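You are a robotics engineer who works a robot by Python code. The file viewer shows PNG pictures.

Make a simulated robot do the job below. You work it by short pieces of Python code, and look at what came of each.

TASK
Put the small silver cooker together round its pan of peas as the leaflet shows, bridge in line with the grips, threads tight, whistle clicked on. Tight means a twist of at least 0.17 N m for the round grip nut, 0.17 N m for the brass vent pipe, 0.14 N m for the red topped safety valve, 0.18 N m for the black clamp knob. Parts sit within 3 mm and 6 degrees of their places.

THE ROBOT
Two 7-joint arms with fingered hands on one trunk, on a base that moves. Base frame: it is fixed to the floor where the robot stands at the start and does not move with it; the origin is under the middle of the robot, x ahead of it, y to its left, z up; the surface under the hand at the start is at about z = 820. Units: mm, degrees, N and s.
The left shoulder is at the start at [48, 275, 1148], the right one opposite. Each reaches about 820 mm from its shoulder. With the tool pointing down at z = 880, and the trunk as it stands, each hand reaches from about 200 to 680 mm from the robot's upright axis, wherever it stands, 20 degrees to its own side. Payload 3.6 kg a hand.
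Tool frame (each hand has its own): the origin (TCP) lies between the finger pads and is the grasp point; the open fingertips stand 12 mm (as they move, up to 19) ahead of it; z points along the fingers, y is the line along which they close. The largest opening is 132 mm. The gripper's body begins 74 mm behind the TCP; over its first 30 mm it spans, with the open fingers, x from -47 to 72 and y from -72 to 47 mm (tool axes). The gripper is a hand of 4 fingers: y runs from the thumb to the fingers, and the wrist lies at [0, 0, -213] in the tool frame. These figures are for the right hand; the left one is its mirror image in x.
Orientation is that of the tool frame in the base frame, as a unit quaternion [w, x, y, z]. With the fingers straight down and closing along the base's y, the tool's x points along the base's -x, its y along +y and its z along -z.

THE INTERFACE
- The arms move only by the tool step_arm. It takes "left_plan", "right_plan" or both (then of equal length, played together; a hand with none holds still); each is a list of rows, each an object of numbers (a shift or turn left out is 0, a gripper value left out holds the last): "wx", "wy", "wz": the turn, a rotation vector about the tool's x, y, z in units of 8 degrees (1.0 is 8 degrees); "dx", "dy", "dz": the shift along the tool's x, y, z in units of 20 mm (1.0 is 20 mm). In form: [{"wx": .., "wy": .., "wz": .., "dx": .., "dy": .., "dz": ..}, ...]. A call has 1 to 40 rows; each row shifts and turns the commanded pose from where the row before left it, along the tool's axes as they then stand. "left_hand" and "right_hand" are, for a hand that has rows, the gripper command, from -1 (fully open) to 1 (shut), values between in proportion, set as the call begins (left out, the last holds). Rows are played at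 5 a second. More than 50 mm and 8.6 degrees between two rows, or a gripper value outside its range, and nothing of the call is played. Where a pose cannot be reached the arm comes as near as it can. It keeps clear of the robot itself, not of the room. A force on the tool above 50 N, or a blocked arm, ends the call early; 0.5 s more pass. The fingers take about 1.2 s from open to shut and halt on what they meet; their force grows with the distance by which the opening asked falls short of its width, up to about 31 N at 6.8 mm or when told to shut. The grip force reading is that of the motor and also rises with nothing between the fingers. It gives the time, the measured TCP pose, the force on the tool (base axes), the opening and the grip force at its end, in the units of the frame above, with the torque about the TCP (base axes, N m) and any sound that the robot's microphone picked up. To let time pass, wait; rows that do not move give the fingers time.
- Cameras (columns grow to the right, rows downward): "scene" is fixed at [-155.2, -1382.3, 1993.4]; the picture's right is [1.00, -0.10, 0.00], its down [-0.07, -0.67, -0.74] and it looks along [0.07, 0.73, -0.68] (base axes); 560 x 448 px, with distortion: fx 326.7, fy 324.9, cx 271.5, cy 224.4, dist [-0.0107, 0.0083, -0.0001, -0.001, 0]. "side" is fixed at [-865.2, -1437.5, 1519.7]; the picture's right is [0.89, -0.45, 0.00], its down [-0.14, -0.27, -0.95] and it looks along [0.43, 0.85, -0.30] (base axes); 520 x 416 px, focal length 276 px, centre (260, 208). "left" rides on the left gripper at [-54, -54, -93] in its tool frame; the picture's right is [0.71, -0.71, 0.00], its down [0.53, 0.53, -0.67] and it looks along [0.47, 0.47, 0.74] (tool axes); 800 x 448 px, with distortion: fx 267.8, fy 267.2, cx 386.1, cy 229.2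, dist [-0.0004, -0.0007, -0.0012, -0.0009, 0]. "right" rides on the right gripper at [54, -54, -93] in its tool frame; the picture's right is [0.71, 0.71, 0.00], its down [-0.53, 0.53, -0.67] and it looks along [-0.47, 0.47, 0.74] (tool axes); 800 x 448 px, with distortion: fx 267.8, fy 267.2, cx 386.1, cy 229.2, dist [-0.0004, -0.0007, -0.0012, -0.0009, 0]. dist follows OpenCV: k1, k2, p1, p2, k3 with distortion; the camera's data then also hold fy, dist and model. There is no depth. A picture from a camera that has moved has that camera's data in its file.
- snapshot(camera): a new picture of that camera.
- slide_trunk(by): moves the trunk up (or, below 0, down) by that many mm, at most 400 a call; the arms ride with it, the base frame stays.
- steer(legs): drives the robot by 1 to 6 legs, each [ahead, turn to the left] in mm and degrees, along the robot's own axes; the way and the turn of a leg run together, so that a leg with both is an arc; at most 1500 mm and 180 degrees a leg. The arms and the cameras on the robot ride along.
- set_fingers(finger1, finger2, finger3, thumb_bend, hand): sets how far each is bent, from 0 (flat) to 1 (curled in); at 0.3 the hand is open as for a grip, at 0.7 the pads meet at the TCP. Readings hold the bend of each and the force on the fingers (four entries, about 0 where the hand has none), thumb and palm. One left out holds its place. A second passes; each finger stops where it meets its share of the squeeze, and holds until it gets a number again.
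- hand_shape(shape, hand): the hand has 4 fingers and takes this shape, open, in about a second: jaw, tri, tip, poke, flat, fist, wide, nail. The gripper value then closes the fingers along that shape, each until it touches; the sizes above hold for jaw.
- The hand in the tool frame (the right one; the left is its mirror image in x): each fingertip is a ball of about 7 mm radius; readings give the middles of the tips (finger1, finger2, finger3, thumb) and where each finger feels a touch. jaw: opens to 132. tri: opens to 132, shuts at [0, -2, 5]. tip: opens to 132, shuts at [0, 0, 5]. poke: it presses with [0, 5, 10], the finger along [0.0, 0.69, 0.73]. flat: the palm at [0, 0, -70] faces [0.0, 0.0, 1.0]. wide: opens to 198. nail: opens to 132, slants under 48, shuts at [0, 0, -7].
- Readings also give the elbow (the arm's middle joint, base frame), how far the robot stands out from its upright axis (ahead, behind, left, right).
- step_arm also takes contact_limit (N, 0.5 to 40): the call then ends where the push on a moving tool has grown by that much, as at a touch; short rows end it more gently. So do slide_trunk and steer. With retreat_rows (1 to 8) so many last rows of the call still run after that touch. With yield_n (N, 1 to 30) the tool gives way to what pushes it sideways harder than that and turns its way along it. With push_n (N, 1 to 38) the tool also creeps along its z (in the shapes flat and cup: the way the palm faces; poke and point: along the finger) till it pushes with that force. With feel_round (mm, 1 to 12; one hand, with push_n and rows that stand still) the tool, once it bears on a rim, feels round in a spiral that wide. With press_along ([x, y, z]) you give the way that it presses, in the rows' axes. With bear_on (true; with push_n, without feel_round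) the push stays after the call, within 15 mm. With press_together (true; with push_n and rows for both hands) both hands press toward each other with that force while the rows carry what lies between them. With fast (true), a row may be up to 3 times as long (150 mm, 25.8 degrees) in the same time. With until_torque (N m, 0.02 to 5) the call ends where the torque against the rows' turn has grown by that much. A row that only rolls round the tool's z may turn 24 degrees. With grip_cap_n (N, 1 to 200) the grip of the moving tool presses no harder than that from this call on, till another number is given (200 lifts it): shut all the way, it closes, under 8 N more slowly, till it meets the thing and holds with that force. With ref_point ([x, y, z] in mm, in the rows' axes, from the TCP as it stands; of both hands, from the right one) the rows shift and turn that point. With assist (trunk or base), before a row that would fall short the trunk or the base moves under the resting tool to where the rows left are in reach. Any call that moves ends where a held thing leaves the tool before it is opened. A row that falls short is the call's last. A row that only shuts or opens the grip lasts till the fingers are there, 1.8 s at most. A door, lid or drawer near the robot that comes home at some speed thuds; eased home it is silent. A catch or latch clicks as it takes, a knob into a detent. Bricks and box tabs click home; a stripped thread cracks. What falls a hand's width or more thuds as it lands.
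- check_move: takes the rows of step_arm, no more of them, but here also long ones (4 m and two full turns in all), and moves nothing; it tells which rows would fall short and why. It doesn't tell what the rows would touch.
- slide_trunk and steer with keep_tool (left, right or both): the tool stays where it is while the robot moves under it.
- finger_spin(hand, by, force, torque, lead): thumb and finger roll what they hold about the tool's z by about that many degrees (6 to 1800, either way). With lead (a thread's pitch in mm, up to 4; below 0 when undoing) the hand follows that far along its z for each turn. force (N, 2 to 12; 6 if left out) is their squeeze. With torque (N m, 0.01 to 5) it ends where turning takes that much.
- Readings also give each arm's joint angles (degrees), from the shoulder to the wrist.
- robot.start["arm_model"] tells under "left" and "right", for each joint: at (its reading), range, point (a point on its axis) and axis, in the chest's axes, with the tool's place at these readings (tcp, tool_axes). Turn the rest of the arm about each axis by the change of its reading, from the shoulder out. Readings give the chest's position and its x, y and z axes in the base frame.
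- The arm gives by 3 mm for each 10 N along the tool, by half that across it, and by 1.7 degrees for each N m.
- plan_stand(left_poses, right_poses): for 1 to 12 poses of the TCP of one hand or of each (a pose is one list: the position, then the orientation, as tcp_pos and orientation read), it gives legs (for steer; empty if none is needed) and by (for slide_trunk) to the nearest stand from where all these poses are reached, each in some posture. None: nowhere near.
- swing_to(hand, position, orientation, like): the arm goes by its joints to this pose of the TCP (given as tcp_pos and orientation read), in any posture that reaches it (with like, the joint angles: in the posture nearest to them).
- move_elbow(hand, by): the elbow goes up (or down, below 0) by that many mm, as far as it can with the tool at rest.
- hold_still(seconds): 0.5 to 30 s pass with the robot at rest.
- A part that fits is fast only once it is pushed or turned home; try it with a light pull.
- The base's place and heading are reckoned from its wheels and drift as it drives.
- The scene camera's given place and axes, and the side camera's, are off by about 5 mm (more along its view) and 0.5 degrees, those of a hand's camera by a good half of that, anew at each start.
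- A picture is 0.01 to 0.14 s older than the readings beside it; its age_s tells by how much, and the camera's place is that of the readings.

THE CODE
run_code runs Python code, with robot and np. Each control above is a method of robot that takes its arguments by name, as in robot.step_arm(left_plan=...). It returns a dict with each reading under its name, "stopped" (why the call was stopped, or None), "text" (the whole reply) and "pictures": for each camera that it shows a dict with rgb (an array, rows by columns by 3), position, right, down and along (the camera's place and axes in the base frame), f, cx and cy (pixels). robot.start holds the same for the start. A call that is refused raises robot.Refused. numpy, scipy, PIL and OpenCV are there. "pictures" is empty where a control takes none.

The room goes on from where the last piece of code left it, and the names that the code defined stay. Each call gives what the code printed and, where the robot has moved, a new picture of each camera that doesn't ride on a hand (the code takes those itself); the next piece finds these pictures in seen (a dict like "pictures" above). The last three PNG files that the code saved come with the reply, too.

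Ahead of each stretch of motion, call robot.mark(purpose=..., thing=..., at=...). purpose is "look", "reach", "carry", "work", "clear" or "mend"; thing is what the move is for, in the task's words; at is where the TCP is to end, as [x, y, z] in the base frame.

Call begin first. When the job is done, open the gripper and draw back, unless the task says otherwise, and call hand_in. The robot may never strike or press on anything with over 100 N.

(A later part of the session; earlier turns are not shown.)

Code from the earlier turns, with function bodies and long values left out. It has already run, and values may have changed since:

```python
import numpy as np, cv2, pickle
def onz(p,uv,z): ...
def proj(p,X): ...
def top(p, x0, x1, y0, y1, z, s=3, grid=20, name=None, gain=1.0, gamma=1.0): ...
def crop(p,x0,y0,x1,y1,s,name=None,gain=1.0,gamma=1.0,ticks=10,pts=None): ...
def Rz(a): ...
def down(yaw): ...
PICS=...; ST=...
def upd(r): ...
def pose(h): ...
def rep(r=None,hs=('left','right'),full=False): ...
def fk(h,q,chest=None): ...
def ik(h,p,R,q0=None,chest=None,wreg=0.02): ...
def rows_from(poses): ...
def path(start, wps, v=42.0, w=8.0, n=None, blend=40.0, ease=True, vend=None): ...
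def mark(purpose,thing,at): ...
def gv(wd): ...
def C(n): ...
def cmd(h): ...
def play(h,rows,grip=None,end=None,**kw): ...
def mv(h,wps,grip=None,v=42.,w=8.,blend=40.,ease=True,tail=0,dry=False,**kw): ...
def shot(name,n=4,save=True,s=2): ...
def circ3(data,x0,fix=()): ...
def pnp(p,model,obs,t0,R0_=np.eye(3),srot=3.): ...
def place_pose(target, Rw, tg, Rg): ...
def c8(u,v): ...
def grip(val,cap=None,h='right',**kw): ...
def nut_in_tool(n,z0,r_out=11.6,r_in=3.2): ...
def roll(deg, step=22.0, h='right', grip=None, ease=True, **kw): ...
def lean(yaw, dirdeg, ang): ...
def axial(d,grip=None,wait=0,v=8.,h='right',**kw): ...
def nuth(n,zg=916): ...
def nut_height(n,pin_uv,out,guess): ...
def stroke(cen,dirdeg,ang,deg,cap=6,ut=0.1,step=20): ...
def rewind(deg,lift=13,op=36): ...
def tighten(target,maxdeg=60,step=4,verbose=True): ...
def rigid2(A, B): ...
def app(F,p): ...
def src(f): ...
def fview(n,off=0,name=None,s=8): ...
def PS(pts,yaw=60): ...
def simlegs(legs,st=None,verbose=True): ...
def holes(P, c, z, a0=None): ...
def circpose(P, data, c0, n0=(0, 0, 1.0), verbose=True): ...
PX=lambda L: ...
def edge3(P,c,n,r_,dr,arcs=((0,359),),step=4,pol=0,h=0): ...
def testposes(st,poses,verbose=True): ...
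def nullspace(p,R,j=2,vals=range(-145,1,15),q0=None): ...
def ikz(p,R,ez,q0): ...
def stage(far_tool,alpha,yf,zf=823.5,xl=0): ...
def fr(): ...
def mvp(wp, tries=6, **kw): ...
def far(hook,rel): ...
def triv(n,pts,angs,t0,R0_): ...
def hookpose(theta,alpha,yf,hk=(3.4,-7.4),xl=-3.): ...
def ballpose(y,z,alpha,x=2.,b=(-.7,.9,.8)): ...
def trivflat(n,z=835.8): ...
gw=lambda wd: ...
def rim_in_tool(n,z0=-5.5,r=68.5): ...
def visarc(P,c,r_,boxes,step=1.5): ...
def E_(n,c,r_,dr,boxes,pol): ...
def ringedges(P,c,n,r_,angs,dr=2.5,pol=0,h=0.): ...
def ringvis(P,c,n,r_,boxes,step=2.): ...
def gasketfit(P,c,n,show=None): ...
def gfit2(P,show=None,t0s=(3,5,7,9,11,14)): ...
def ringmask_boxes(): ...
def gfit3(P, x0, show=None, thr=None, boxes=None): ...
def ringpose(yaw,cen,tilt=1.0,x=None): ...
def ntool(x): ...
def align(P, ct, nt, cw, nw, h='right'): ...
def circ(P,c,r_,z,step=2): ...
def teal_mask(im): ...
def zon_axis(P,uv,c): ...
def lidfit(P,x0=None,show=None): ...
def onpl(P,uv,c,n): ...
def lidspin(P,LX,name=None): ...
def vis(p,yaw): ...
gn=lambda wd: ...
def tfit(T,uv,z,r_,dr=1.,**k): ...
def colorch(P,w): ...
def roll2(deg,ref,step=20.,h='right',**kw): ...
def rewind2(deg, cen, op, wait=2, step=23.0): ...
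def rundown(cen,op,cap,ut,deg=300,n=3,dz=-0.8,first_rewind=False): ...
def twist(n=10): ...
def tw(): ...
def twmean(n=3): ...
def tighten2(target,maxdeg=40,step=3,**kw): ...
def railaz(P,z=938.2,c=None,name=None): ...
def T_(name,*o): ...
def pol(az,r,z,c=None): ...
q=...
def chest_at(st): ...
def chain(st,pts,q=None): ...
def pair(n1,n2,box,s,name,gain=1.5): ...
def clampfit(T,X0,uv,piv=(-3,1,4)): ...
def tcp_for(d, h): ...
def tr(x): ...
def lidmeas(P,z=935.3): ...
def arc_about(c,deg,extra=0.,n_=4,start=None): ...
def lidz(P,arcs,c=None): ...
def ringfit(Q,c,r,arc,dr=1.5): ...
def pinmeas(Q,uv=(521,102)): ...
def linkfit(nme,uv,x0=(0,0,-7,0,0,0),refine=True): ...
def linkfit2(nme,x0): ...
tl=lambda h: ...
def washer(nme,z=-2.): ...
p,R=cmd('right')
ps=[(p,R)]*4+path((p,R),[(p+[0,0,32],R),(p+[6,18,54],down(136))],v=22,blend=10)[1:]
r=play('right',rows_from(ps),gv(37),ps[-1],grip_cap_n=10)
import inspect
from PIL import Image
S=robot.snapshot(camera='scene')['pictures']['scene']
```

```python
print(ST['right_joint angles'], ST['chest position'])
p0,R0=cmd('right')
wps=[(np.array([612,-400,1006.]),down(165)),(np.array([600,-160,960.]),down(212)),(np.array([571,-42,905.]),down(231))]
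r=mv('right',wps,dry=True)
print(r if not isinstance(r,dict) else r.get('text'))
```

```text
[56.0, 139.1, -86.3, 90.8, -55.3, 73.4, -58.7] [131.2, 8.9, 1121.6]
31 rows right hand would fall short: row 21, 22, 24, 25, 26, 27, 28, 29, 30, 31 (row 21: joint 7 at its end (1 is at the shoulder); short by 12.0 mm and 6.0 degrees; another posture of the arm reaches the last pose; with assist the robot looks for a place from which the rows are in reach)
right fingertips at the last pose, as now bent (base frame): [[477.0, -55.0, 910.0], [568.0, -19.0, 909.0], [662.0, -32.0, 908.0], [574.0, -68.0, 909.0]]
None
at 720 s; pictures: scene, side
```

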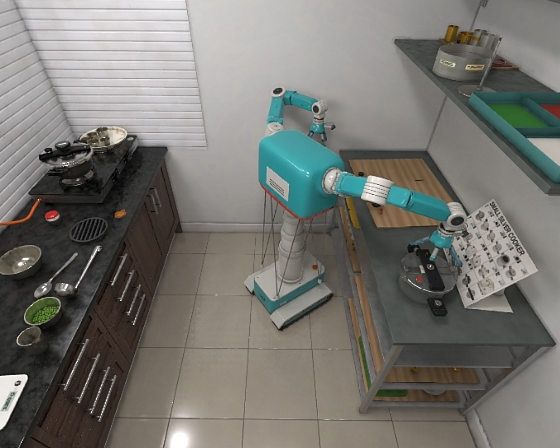

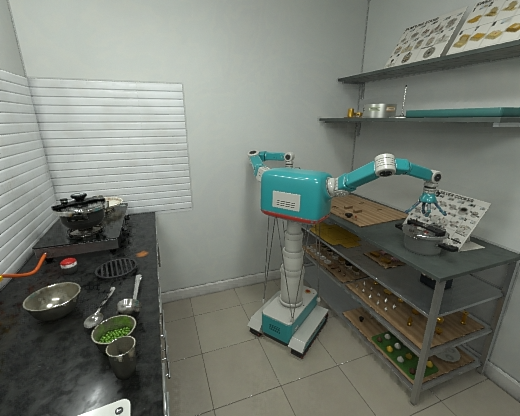

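```python
am=robot.start['arm_model']['right']
print([ (j['range']) for j in (am['joints'] if 'joints' in am else am)] if True else '')
print(ST['robot x, y, heading'])
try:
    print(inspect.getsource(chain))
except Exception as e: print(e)
q=np.array(ST['right_joint angles'])
for p,y in [((577,-576,1014),136),((612,-400,1006),136),((600,-160,960),136),((571,-42,905),136),((571,-42,860),136)]:
    out=ik('right',np.array(p,float),down(y),q0=q)
    print(p,y,out)
    q=out[0] if isinstance(out,tuple) else out
```

```text
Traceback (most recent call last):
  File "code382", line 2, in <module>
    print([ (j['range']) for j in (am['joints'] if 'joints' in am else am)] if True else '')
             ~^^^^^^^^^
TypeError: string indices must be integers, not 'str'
at 720 s; pictures: none, as the robot has not moved
```

```python
print(am)
print(ST['robot x, y, heading'])
q=np.array(ST['right_joint angles'])
for p,y in [((577,-576,1014),136),((612,-400,1006),136),((600,-160,960),136),((571,-42,905),136),((571,-42,860),136)]:
    out=ik('right',np.array(p,float),down(y),q0=q)
    print(p,y,out)
    q=out[0] if isinstance(out,tuple) else out
```

```text
{'at': [83.77, 77.49, -46.1, 99.04, -73.5, 115.22, 136.09], 'range': [[-66.0, 170.0], [-23.0, 147.0], [-147.0, 147.0], [2.0, 144.0], [-164.0, 164.0], [-115.0, 115.0], [-172.0, 172.0]], 'point': [[18.9, -214.5, 1.5], [38.9, -277.3, 18.6], [84.9, -356.4, 37.9], [212.8, -525.8, 97.1], [286.5, -487.8, 146.8], [406.1, -360.3, 235.0], [408.3, -360.2, 180.0]], 'axis': [[-0.0003, -0.9553, 0.2956], [-0.1076, -0.2938, -0.9498], [0.4924, -0.8457, 0.2059], [-0.5214, -0.0972, 0.8478], [0.6109, 0.6511, 0.4504], [-0.7193, 0.6941, -0.0278], [0.0388, 0.0002, -0.9992]], 'slides': [False, False, False, False, False, False, False], 'tcp': [414.4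, -360.2, 22.2], 'tool_axes': [[-0.9992, 0.0008, -0.0388], [0.0008, 1.0, 0.0003], [0.0388, 0.0002, -0.9992]]}
[123.2, 2.7, 27.2]
(577, -576, 1014) 136 (array([ 112.11,  142.85, -104.66,   97.79,  -89.79,  100.66, -172.  ]), 18.374580504826888, 8.573266575160607)
(612, -400, 1006) 136 (array([ 114.73,  131.39, -108.89,  114.11,  -80.3 ,   94.71, -151.31]), 0.00309230743096916, 0.0008408086984658884)
(600, -160, 960) 136 (array([ 108.67,   95.17, -108.65,  128.5 ,  -77.5 ,   72.89, -106.08]), 0.007147526835134873, 0.0023634701198406685)
(571, -42, 905) 136 (array([ 103.1 ,   69.41, -106.55,  124.95,  -83.13,   63.48,  -84.1 ]), 0.003918978576003509, 0.0013824577852767064)
(571, -42, 860) 136 (array([  97.97,   66.12, -108.91,  123.54,  -89.78,   59.27,  -81.29]), 0.0011050752874790725, 0.00044429437410536547)
at 720 s; pictures: none, as the robot has not moved
```

```python
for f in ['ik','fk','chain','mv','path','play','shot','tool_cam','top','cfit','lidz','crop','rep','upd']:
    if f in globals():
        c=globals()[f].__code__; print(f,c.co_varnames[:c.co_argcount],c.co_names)
print(ST['chest axes'])
```

```text
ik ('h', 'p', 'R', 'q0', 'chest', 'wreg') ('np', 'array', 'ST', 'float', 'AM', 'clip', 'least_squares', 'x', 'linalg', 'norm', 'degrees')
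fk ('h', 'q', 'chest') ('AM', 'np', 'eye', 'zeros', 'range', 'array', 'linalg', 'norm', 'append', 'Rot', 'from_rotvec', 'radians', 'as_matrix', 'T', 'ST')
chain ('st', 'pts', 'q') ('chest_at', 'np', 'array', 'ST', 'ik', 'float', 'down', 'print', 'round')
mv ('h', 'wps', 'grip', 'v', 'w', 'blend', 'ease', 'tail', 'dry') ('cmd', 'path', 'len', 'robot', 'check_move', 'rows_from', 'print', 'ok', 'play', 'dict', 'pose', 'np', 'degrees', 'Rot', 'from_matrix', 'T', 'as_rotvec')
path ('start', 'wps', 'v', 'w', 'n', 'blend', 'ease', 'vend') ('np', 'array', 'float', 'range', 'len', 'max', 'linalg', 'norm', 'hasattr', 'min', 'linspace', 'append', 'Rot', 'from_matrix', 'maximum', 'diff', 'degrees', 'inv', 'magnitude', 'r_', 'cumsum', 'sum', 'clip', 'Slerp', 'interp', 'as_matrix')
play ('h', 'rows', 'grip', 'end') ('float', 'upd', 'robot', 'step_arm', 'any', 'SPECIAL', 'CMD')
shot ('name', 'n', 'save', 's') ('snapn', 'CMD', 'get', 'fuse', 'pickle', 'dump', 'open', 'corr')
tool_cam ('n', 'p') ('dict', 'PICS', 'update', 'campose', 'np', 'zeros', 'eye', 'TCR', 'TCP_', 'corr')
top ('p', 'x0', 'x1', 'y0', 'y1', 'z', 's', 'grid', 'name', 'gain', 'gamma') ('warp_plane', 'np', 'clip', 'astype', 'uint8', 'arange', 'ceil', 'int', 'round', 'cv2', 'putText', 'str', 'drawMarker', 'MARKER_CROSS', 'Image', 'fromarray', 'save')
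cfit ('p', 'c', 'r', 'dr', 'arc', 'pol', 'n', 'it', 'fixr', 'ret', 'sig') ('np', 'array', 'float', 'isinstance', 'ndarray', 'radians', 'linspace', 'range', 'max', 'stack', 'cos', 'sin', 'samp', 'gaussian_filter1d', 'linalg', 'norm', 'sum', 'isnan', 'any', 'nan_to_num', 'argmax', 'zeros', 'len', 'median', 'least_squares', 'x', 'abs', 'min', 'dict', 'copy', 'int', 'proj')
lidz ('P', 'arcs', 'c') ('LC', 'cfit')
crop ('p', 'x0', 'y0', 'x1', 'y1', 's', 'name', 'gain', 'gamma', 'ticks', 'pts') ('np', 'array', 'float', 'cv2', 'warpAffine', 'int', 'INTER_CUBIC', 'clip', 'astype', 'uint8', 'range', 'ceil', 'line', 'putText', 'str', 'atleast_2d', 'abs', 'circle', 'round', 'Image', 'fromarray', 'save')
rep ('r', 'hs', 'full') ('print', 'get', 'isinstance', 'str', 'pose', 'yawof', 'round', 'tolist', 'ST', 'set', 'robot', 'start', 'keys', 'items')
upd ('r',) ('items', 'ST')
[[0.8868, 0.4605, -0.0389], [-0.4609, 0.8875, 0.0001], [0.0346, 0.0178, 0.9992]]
at 720 s; pictures: none, as the robot has not moved
```

```python
q=np.array(ST['right_joint angles'])
print(fk('right',q))
print(pose('right'))
print(down(136))
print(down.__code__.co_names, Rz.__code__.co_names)
r=robot.check_move(right_plan=[dict(dx=0.)]); print(r['text'])
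```

```text
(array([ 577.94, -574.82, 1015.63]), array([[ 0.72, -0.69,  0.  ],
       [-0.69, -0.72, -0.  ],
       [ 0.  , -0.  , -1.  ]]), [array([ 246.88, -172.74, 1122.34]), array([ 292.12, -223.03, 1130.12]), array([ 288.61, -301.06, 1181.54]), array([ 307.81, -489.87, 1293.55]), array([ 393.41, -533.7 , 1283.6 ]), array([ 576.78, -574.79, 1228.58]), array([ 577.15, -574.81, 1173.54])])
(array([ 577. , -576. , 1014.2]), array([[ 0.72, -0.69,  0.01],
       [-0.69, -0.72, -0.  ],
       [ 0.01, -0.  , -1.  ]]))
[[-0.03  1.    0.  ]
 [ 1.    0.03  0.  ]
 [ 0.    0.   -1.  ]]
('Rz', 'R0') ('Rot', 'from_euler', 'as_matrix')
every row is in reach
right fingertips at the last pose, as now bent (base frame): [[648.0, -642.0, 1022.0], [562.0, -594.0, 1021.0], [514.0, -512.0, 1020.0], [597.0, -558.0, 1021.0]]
at 720 s; pictures: scene, side
```

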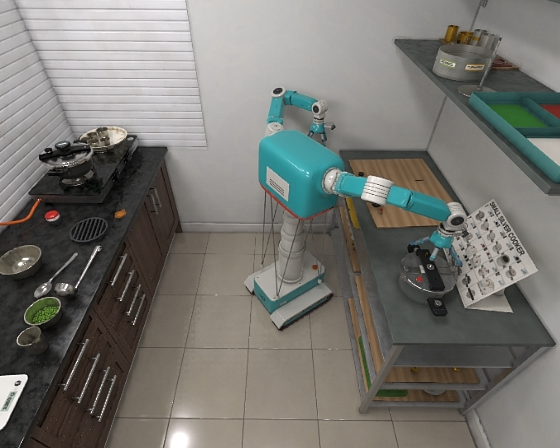

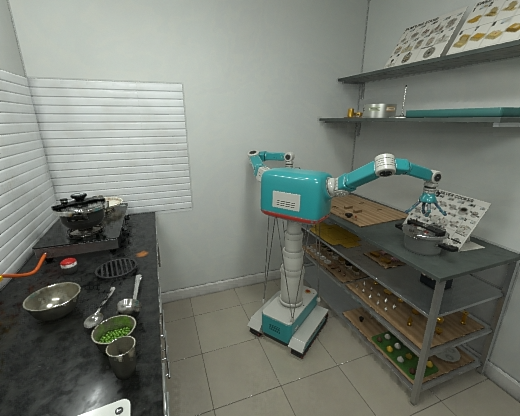

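```python
R0=np.diag([-1.,1.,-1.])
import types, dis
used={}
def gl(code):
    s=set()
    for ins in dis.get_instructions(code):
        if ins.opname=='LOAD_GLOBAL': s.add(ins.argval)
    for k in code.co_consts:
        if isinstance(k,types.CodeType): s|=gl(k)
    return s
for nm,fn in list(globals().items()):
    if isinstance(fn,types.FunctionType) and fn.__globals__ is globals():
        for g_ in gl(fn.__code__):
            if g_ in globals() and not callable(globals()[g_]) and not isinstance(globals()[g_],types.ModuleType):
                used.setdefault(g_,[]).append(nm)
print({k:v[:4] for k,v in used.items()})
print(down(136))
wps=[(np.array([612,-400,1006.]),down(165)),(np.array([600,-160,960.]),down(212)),(np.array([571,-42,905.]),down(231))]
r=mv('right',wps,dry=True)
```

```text
{'R0': ['down', 'yawof'], 'Rl': ['tl'], 'hb': ['tl'], 'SC': ['tl'], 'off': ['tl'], 'piv': ['tr'], 'M': ['tr'], 'ST': ['upd', 'pose', 'rep', 'fk'], 'robot': ['rep', 'go', 'go2', 'snap'], 'AM': ['fk', 'ik', 'reach', 'nullspace'], 'PICS': ['snap', 'snapn', 'C', 'bundle'], 'TH': ['uv2xy', 'xy2uv'], 'HE': ['corr', 'bundle'], 'CMD': ['cmd', 'play', 'steer', 'shot'], 'SPECIAL': ['play'], 'TCP_': ['tool_cam', 'fuse'], 'TCR': ['tool_cam', 'fuse'], 'A0': ['holes'], 'PSI': ['stage', 'hookpose', 'ballpose'], 'PC': ['stage', 'triv', 'hookpose', 'ballpose'], 'ey': ['stage', 'triv', 'hookpose', 'ballpose'], 'ex': ['triv', 'ballpose', 'trivflat'], 'LC': ['pol', 'tcp_for', 'lidmeas', 'lidz'], 'XG': ['ringpose'], 'free': ['vis'], 'G': ['vis'], 'N': ['vis'], 'T': ['vis'], 'Et': ['tcp_for'], 'Rc1': ['tcp_for'], 'u': ['tcp_for', 'pinmeas'], 'n': ['pinmeas'], 'A2': ['pinmeas'], 'LM': ['linkfit', 'linkfit2']}
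[[ 0.72 -0.69  0.  ]
 [-0.69 -0.72  0.  ]
 [ 0.    0.   -1.  ]]
15 rows every row is in reach
right fingertips at the last pose, as now bent (base frame): [[631.0, 30.0, 910.0], [591.0, -59.0, 909.0], [513.0, -115.0, 907.0], [552.0, -28.0, 909.0]]
at 720 s; pictures: scene, side
```

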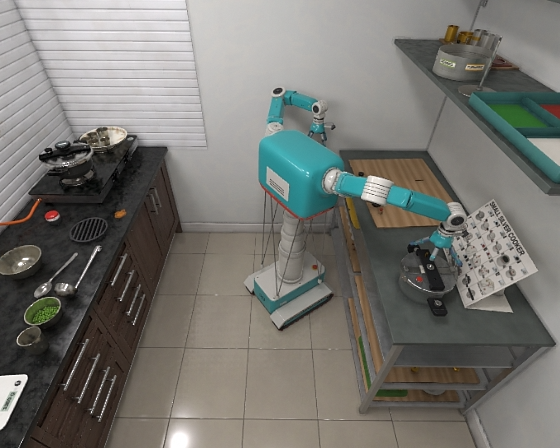

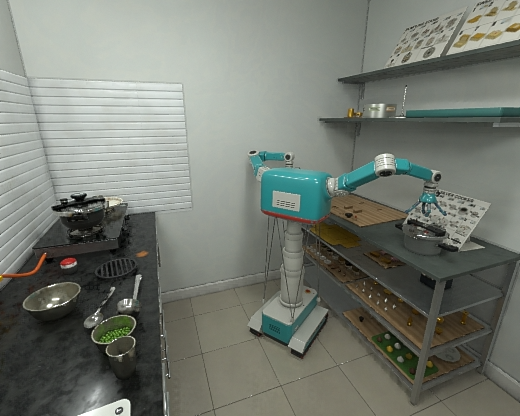

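```python
mark('reach','black clamp knob',[571,-42,905])
upd(robot.hand_shape(shape='jaw',hand='right'))
r=mv('right',wps,grip=gv(74)); rep(r,'right')
P=shot('r219')
```

```text
-> off target by [ 1.6  1.6 -1.6] [ 0.05 -0.1   0.18]
stopped: None t 724.6
right p [572.6 -40.4 903.4] yaw -128.8 z [0.002, 0.001, -1.0] F [-0.4, -0.5, -0.2] T [-0.01, 0.01, -0.01] w 74.2 g 0.1 jaw ff [0.1, 0.1, 0.0, 0.0, 0.0, 0.1] q [68.7, 67.1, -63.7, 124.7, -92.6, 88.6, -42.0]
   right joints allow a turn about the tool's z of : [210.0, -130.0]
at 725 s; pictures: scene, side, r219.png
```

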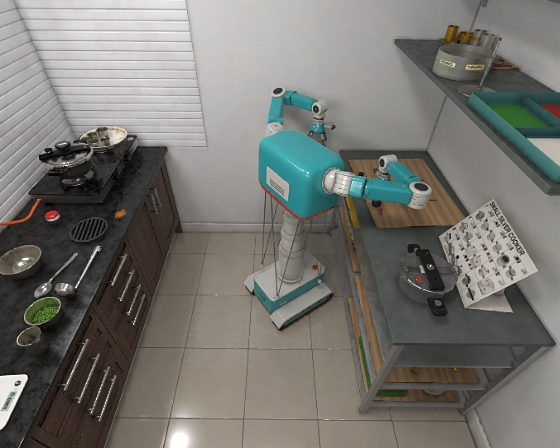

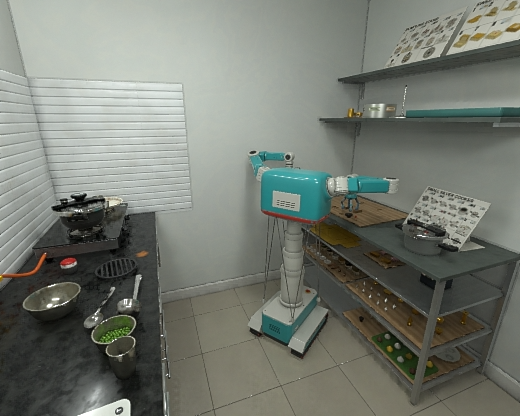

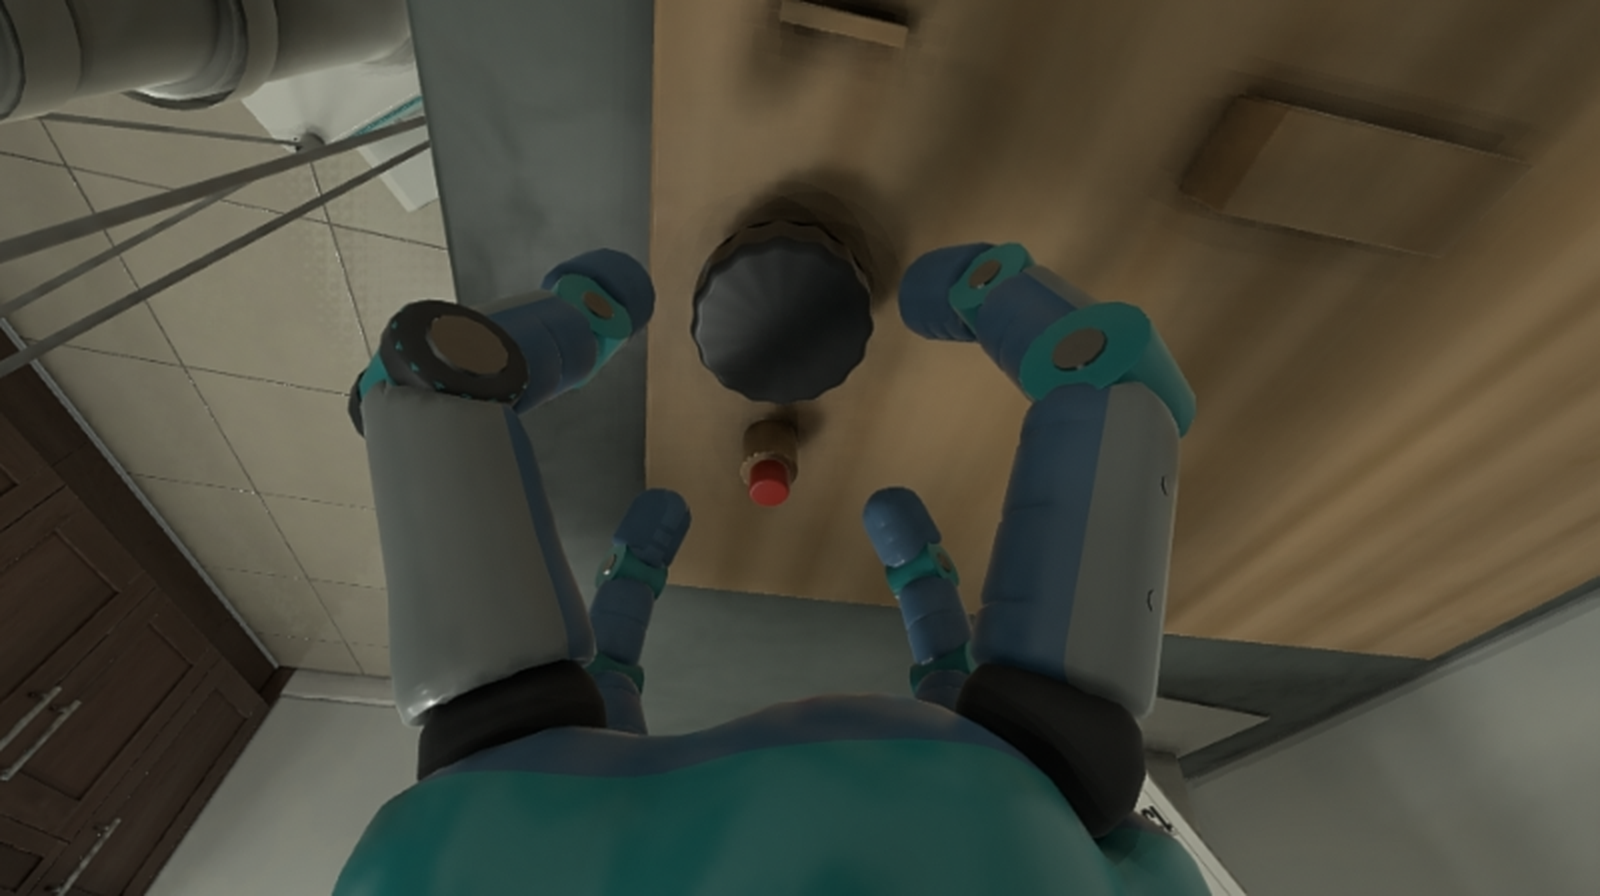

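```python
crop(P,325,85,460,265,7,name='c1.png',gain=2.2,gamma=0.8)
top(P,530,615,-125,0,865,s=8,grid=10,name='c2.png',gain=2.0)
print(P['tp'], P['position'])
print(len(PICS), list(PICS)[-60:])
```

```text
(array([572.32, -40.53, 902.97]), array([[ 0.63,  0.78,  0.  ],
       [ 0.78, -0.63,  0.  ],
       [ 0.  ,  0.  , -1.  ]])) [563.3   37.31 997.18]
227 ['r160', 'r161', 'r162', 'r163', 'r164', 'r165', 'r166', 'r167', 'r168', 'r169', 'r170', 'r171', 'r172', 'r173', 'r174', 'r175', 'r176', 'r177', 'r178', 'r179', 'r180', 'r181', 'r182', 'r183', 'r184', 'r185', 'r186', 'r187', 'r188', 'r189', 'r190', 'r191', 'r192', 'r193', 'r194', 'r195', 'r196', 'r197', 'r198', 'r199', 'r200', 'r201', 'r202', 'r203', 'r204', 'r205', 'r206', 'r207', 'r208', 'r209', 'r210', 'r211', 'r212', 'r213', 'r214', 'r215', 'r216', 'r217', 'r218', 'r219']
at 725 s; pictures: c1.png, c2.png
```

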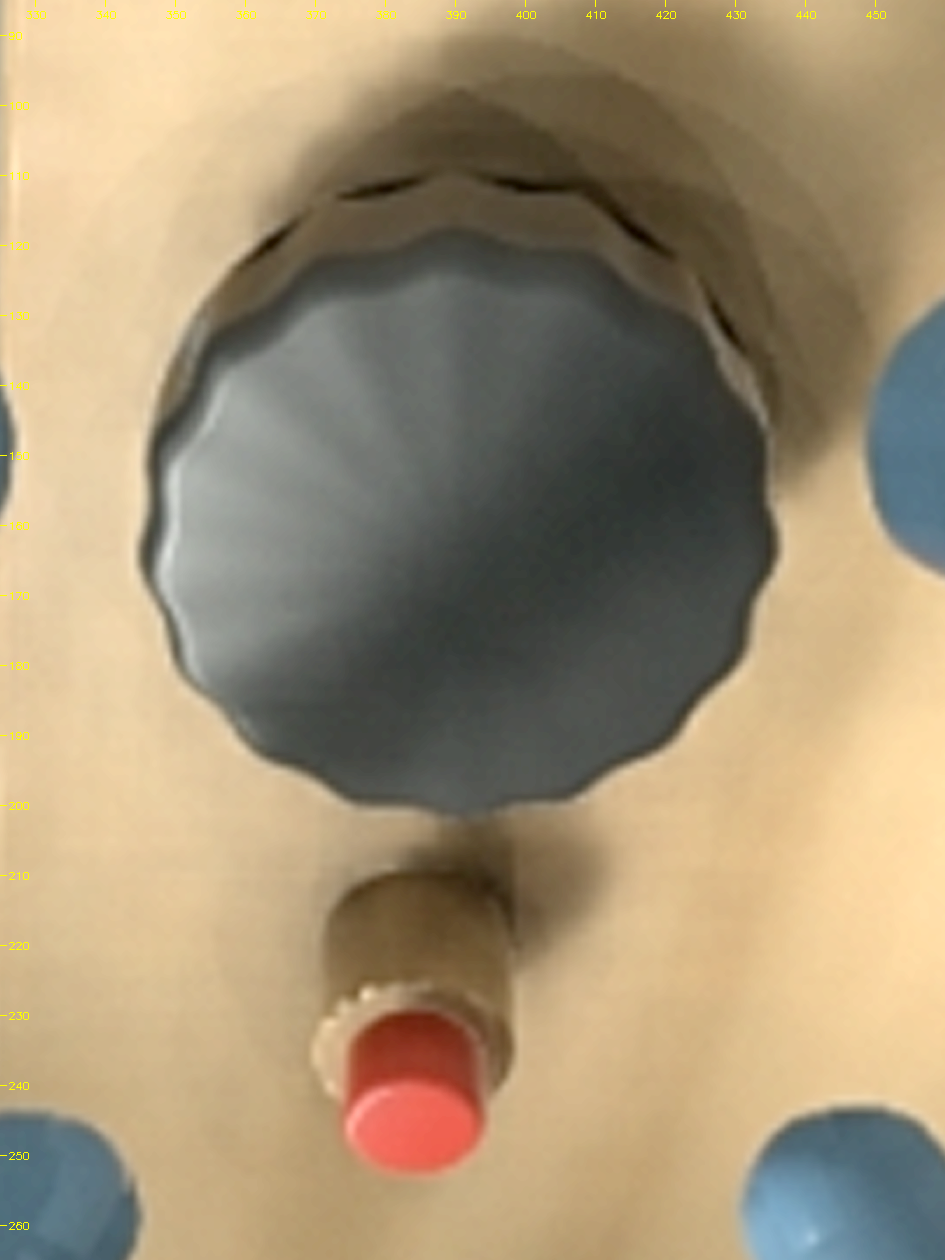

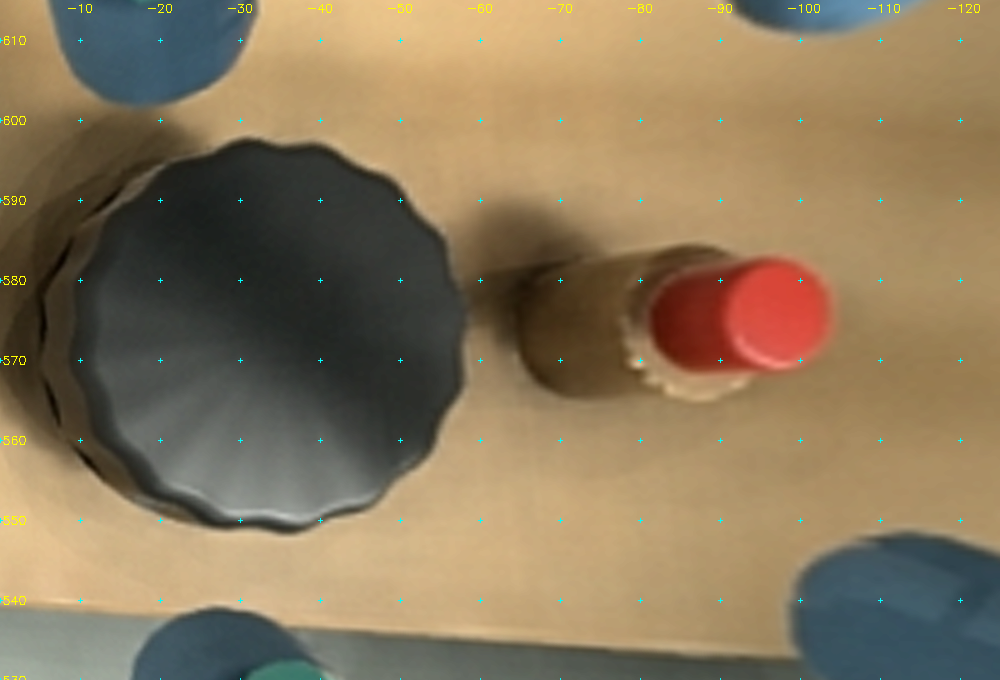

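```python
for nm in list(PICS)[-45:]:
    Q=C(nm)
    a=proj(Q,np.array([572,-38,858.])); b=proj(Q,np.array([580,238,855.]))
    print(nm,np.round(Q['position']),'knob',np.round(a),'whistle',np.round(b))
```

```text
r175 [705.  56. 965.] knob [[-10000. -10000.]] whistle [[960.  88.]]
r176 [707.  57. 959.] knob [[-10000. -10000.]] whistle [[995.  87.]]
r177 [706.  56. 960.] knob [[-10000. -10000.]] whistle [[983.  91.]]
r178 [706.  57. 960.] knob [[-10000. -10000.]] whistle [[986.  89.]]
r179 [705.  56. 975.] knob [[-10000. -10000.]] whistle [[921.  81.]]
r180 [ 679. -335. 1007.] knob [[849. 180.]] whistle [[858. 314.]]
r181 [ 617. -654. 1077.] knob [[763. 292.]] whistle [[798. 343.]]
r182 [ 616. -659. 1054.] knob [[789. 304.]] whistle [[822. 352.]]
r183 [ 615. -661. 1048.] knob [[795. 309.]] whistle [[828. 357.]]
r184 [ 612. -660. 1042.] knob [[808. 313.]] whistle [[838. 361.]]
r185 [ 596. -656. 1043.] knob [[790. 316.]] whistle [[824. 363.]]
r186 [ 602. -658. 1044.] knob [[742. 329.]] whistle [[767. 374.]]
r187 [ 603. -656. 1044.] knob [[723. 329.]] whistle [[745. 372.]]
r188 [ 599. -655. 1043.] knob [[748. 322.]] whistle [[775. 366.]]
r189 [ 599. -653. 1043.] knob [[750. 323.]] whistle [[777. 368.]]
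r190 [ 600. -654. 1105.] knob [[714. 286.]] whistle [[747. 336.]]
r191 [647. 307. 982.] knob [[-10000. -10000.]] whistle [[672. -32.]]
r192 [650. 303. 930.] knob [[-10000. -10000.]] whistle [[845. -13.]]
r193 [649. 302. 923.] knob [[-10000. -10000.]] whistle [[875.  -7.]]
r194 [649. 303. 939.] knob [[-10000. -10000.]] whistle [[793. -14.]]
r195 [672. 301. 956.] knob [[-10000. -10000.]] whistle [[728.  57.]]
r196 [741.  90. 981.] knob [[1061. -205.]] whistle [[504. 301.]]
r197 [ 514. -643. 1098.] knob [[633. 322.]] whistle [[675. 363.]]
r198 [ 524. -635. 1066.] knob [[665. 362.]] whistle [[714. 405.]]
r199 [ 524. -635. 1067.] knob [[665. 363.]] whistle [[714. 406.]]
r200 [ 523. -637. 1067.] knob [[665. 362.]] whistle [[714. 405.]]
r201 [ 497. -594. 1037.] knob [[1103.  163.]] whistle [[1246.  185.]]
r202 [ 506. -584. 1103.] knob [[874. 186.]] whistle [[1024.  222.]]
r203 [595.  17. 993.] knob [[ 447. -339.]] whistle [[439. 304.]]
r204 [598.  20. 948.] knob [[ 525. -644.]] whistle [[448. 352.]]
r205 [ 565. -669. 1100.] knob [[424. 364.]] whistle [[425. 400.]]
r206 [ 561. -666. 1053.] knob [[428. 387.]] whistle [[430. 420.]]
r207 [ 562. -670. 1053.] knob [[428. 387.]] whistle [[431. 420.]]
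r208 [ 561. -669. 1053.] knob [[429. 388.]] whistle [[431. 421.]]
r209 [ 586. -644. 1108.] knob [[389. 358.]] whistle [[384. 397.]]
r210 [ 706. -104.  955.] knob [[481. 290.]] whistle [[273. 394.]]
r211 [722. -77. 928.] knob [[426. 343.]] whistle [[108. 395.]]
r212 [722. -77. 926.] knob [[426. 348.]] whistle [[106. 398.]]
r213 [722. -78. 949.] knob [[421. 312.]] whistle [[126. 369.]]
r214 [ 651. -607. 1087.] knob [[-140.  197.]] whistle [[-320.  218.]]
r215 [ 654. -605. 1070.] knob [[-159.  210.]] whistle [[-340.  230.]]
r216 [ 652. -605. 1055.] knob [[-184.  214.]] whistle [[-365.  233.]]
r217 [ 656. -574. 1109.] knob [[-209.  106.]] whistle [[-454.  101.]]
r218 [ 656. -574. 1109.] knob [[-209.  106.]] whistle [[-454.  101.]]
r219 [563.  37. 997.] knob [[388. 165.]] whistle [[-10000. -10000.]]
at 725 s; pictures: none, as the robot has not moved
```

```python
Q=C('r210'); crop(Q,420,240,560,340,8,name='c1.png',gain=2.0,gamma=0.8)
Q=C('r213'); crop(Q,360,260,500,360,8,name='c2.png',gain=2.0,gamma=0.8)
Q=C('r203'); crop(Q,390,260,490,350,10,name='c3.png',gain=2.0,gamma=0.8)
```

```text
at 725 s; pictures: c1.png, c2.png, c3.png
```

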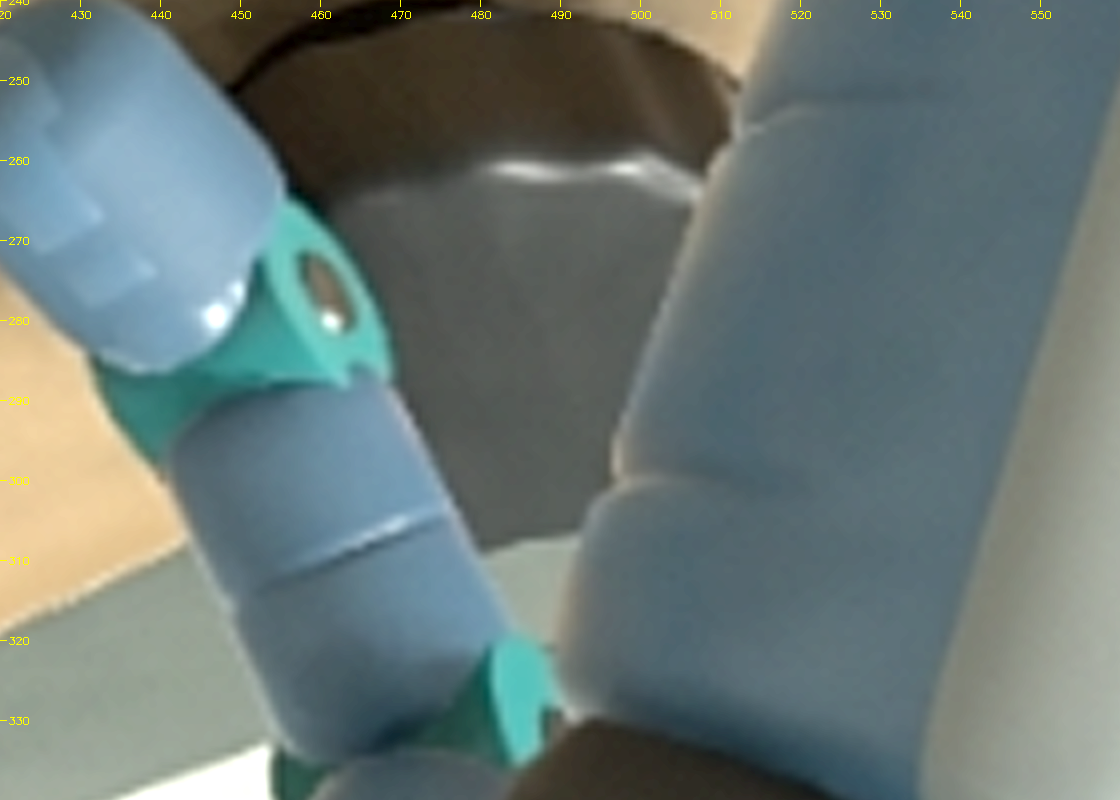

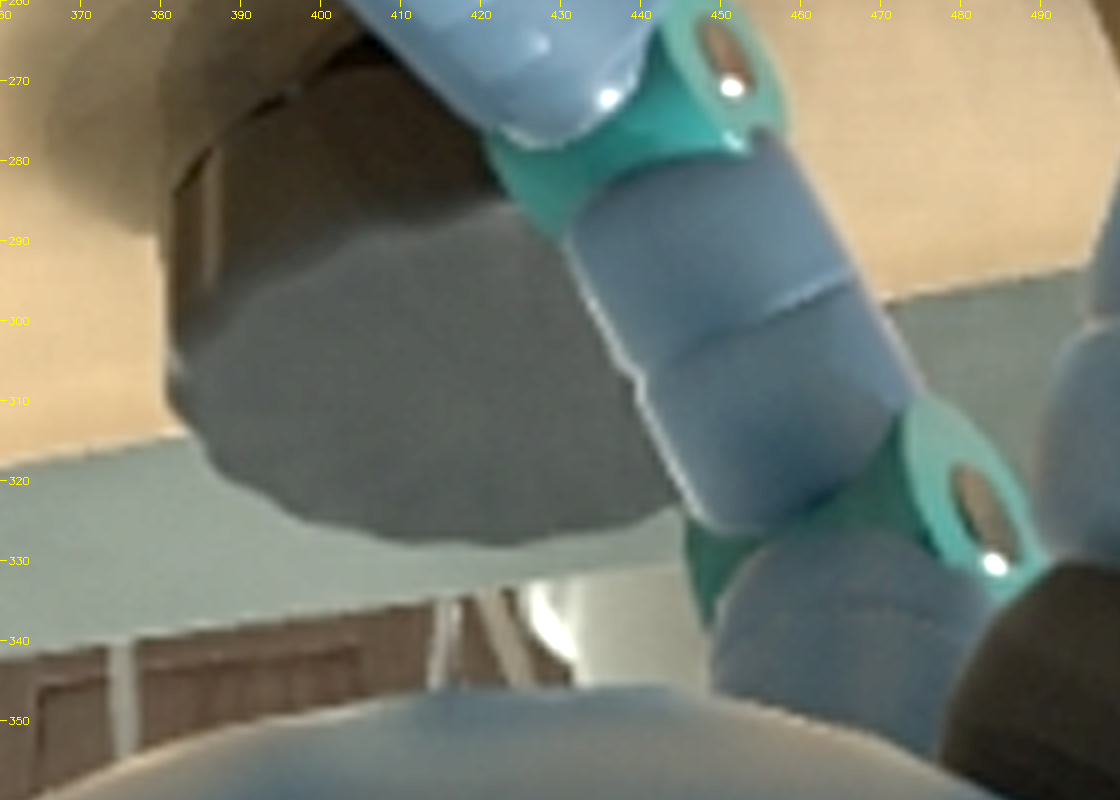

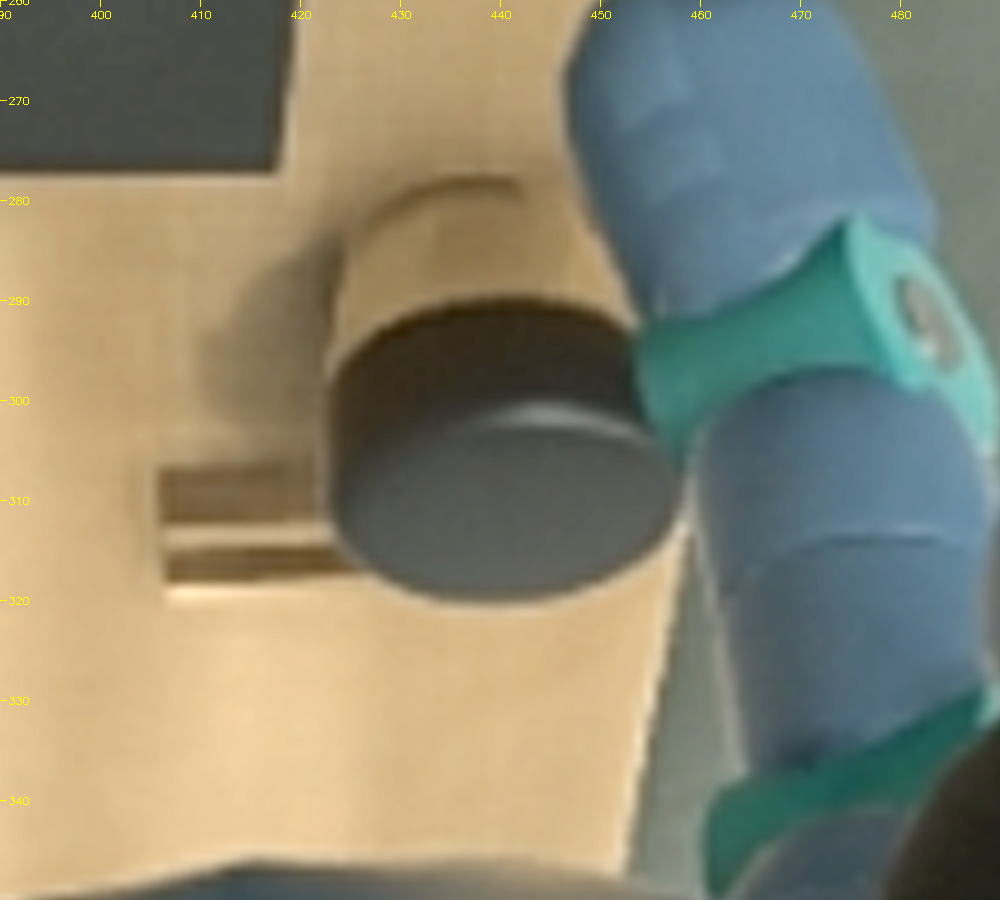

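```python
from scipy.optimize import least_squares
A_=np.array([(455,228),(590,252),(768,440),(778,550),(742,660),(668,745),(572,800),(465,815),(358,802),(252,752),(178,670),(140,555),(150,440),(208,335),(315,255)])/7.+[325,85]
B_=np.array([(168,400),(212,475),(300,520),(400,540),(500,546),(620,528),(250,275),(365,222),(500,195)])/8.+[360,260]
C_=np.array([(500,160),(640,152),(360,190),(560,535),(490,550)])/8.+[420,240]
P=C('r219');Q=C('r213');Q2=C('r210')
def res(x):
    o=[]
    for PP,pts in((P,A_),(Q,B_),(Q2,C_)):
        for uv in pts:
            X=onz(PP,uv,x[2]); o.append(np.hypot(X[0]-x[0],X[1]-x[1])-x[3])
    return np.array(o)
s_=least_squares(res,[573,-36,860,25]); print(s_.x,np.round(res(s_.x),1))
KN=s_.x.copy()
# lower edge of lobed part
for PP,pts in((P,np.array([(455,172),(585,190),(325,198)])/7.+[325,85]),(Q,np.array([(178,190),(240,120),(330,72)])/8.+[360,260]),(Q2,np.array([(250,85),(400,15),(640,30)])/8.+[420,240])):
    for uv in pts:
        zs=np.arange(825,865,.1); d=[abs(np.hypot(*(onz(PP,uv,z)[:2]-KN[:2]))-KN[3]) for z in zs]; print(round(zs[np.argmin(d)],1),end=' ')
    print()
print([round(np.degrees(np.arctan2(*(onz(P,uv,KN[2])[:2]-KN[:2])[::-1]))%22.5,1) for uv in A_])
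```

```text
[573.32 -38.31 856.66  26.07] [ 0.9  1.   0.9  0.7  0.7  0.6  0.7  0.  -0.   0.1 -0.  -0.1  0.2  0.7  1.  -0.6 -0.5 -0.8 -1.  -0.2  0.3 -1.2 -1.  -0.1 -0.9  0.2 -0.7 -0.3 -0.2]
841.8 839.1 841.3 
831.4 843.0 842.7 
843.8 842.4 843.1 
[np.float64(6.2), np.float64(7.1), np.float64(6.4), np.float64(7.9), np.float64(7.5), np.float64(7.5), np.float64(7.8), np.float64(8.7), np.float64(9.2), np.float64(7.7), np.float64(7.4), np.float64(4.9), np.float64(4.9), np.float64(5.8), np.float64(6.2)]
at 725 s; pictures: none, as the robot has not moved
```

```python
off=cmd('right')[0]-P['tp'][0]; print(off)
tgt=np.array([573.3,-38.3,854.5])
mark('reach','black clamp knob',tgt.tolist())
r=mv('right',[(tgt+off+[0,0,22],down(221)),(tgt+off,down(220.5))],grip=gv(68),v=14,blend=10,contact_limit=6); rep(r,'right')
P=shot('r220'); print(P['tp'][0])
```

```text
[-1.32 -1.47  2.03]
   -> off target by [ 0.92 -1.13 -2.23] [ 0.29 -0.14  0.25]
stopped: None t 727.0
right p [572.9 -40.9 854.3] yaw -139.3 z [0.002, 0.005, -1.0] F [-0.2, 0.3, 0.6] T [0.02, 0.0, -0.01] w 68.0 g 0.1 jaw ff [0.0, 0.1, 0.0, 0.0, 0.0, 0.0] q [64.1, 64.8, -67.9, 123.1, -99.9, 84.0, -32.0]
   right joints allow a turn about the tool's z of : [210.0, -140.0]
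[573.39 -40.78 853.72]
at 727 s; pictures: scene, side, r220.png
```

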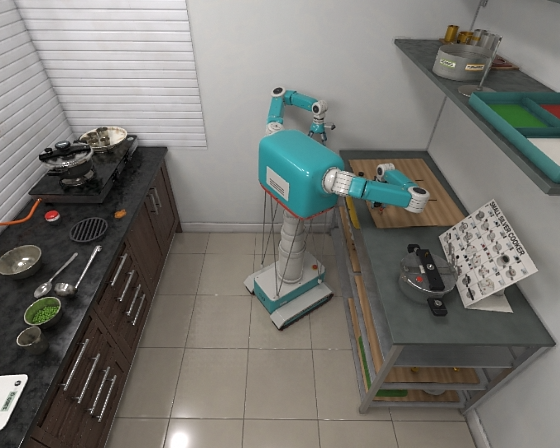

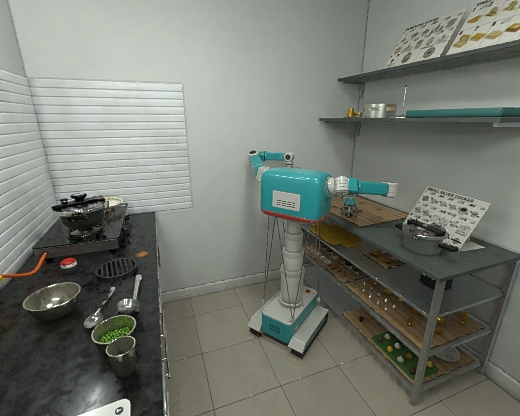

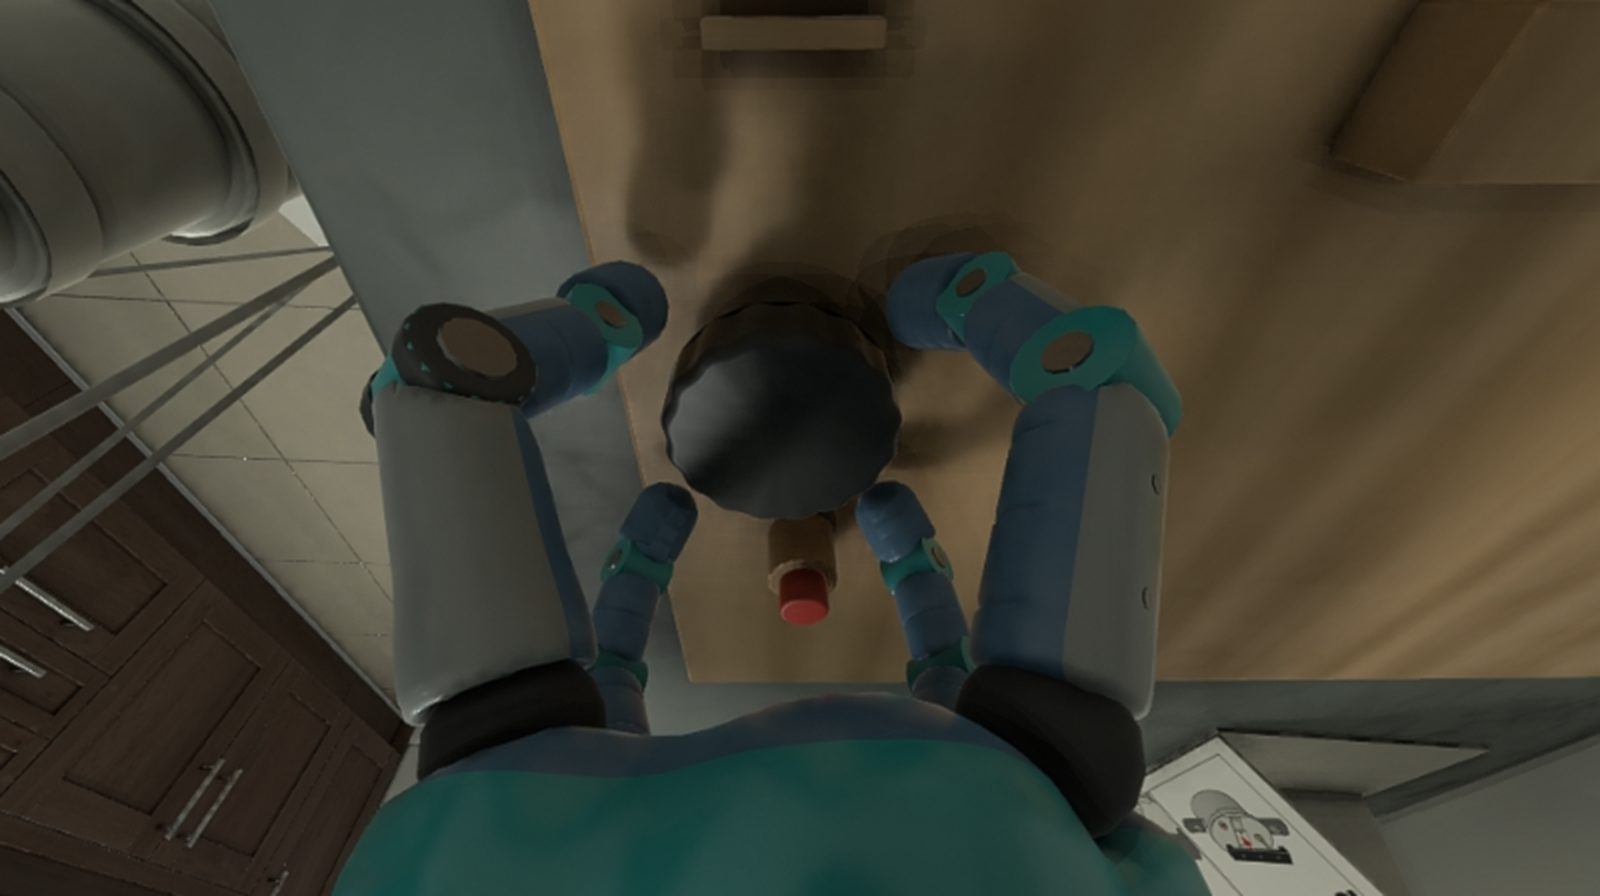

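```python
crop(P,320,140,460,320,7,name='c1.png',gain=2.6,gamma=0.8)
top(P,535,610,-75,0,856.7,s=12,grid=5,name='c2.png',gain=2.6)
```

```text
at 727 s; pictures: c1.png, c2.png
```

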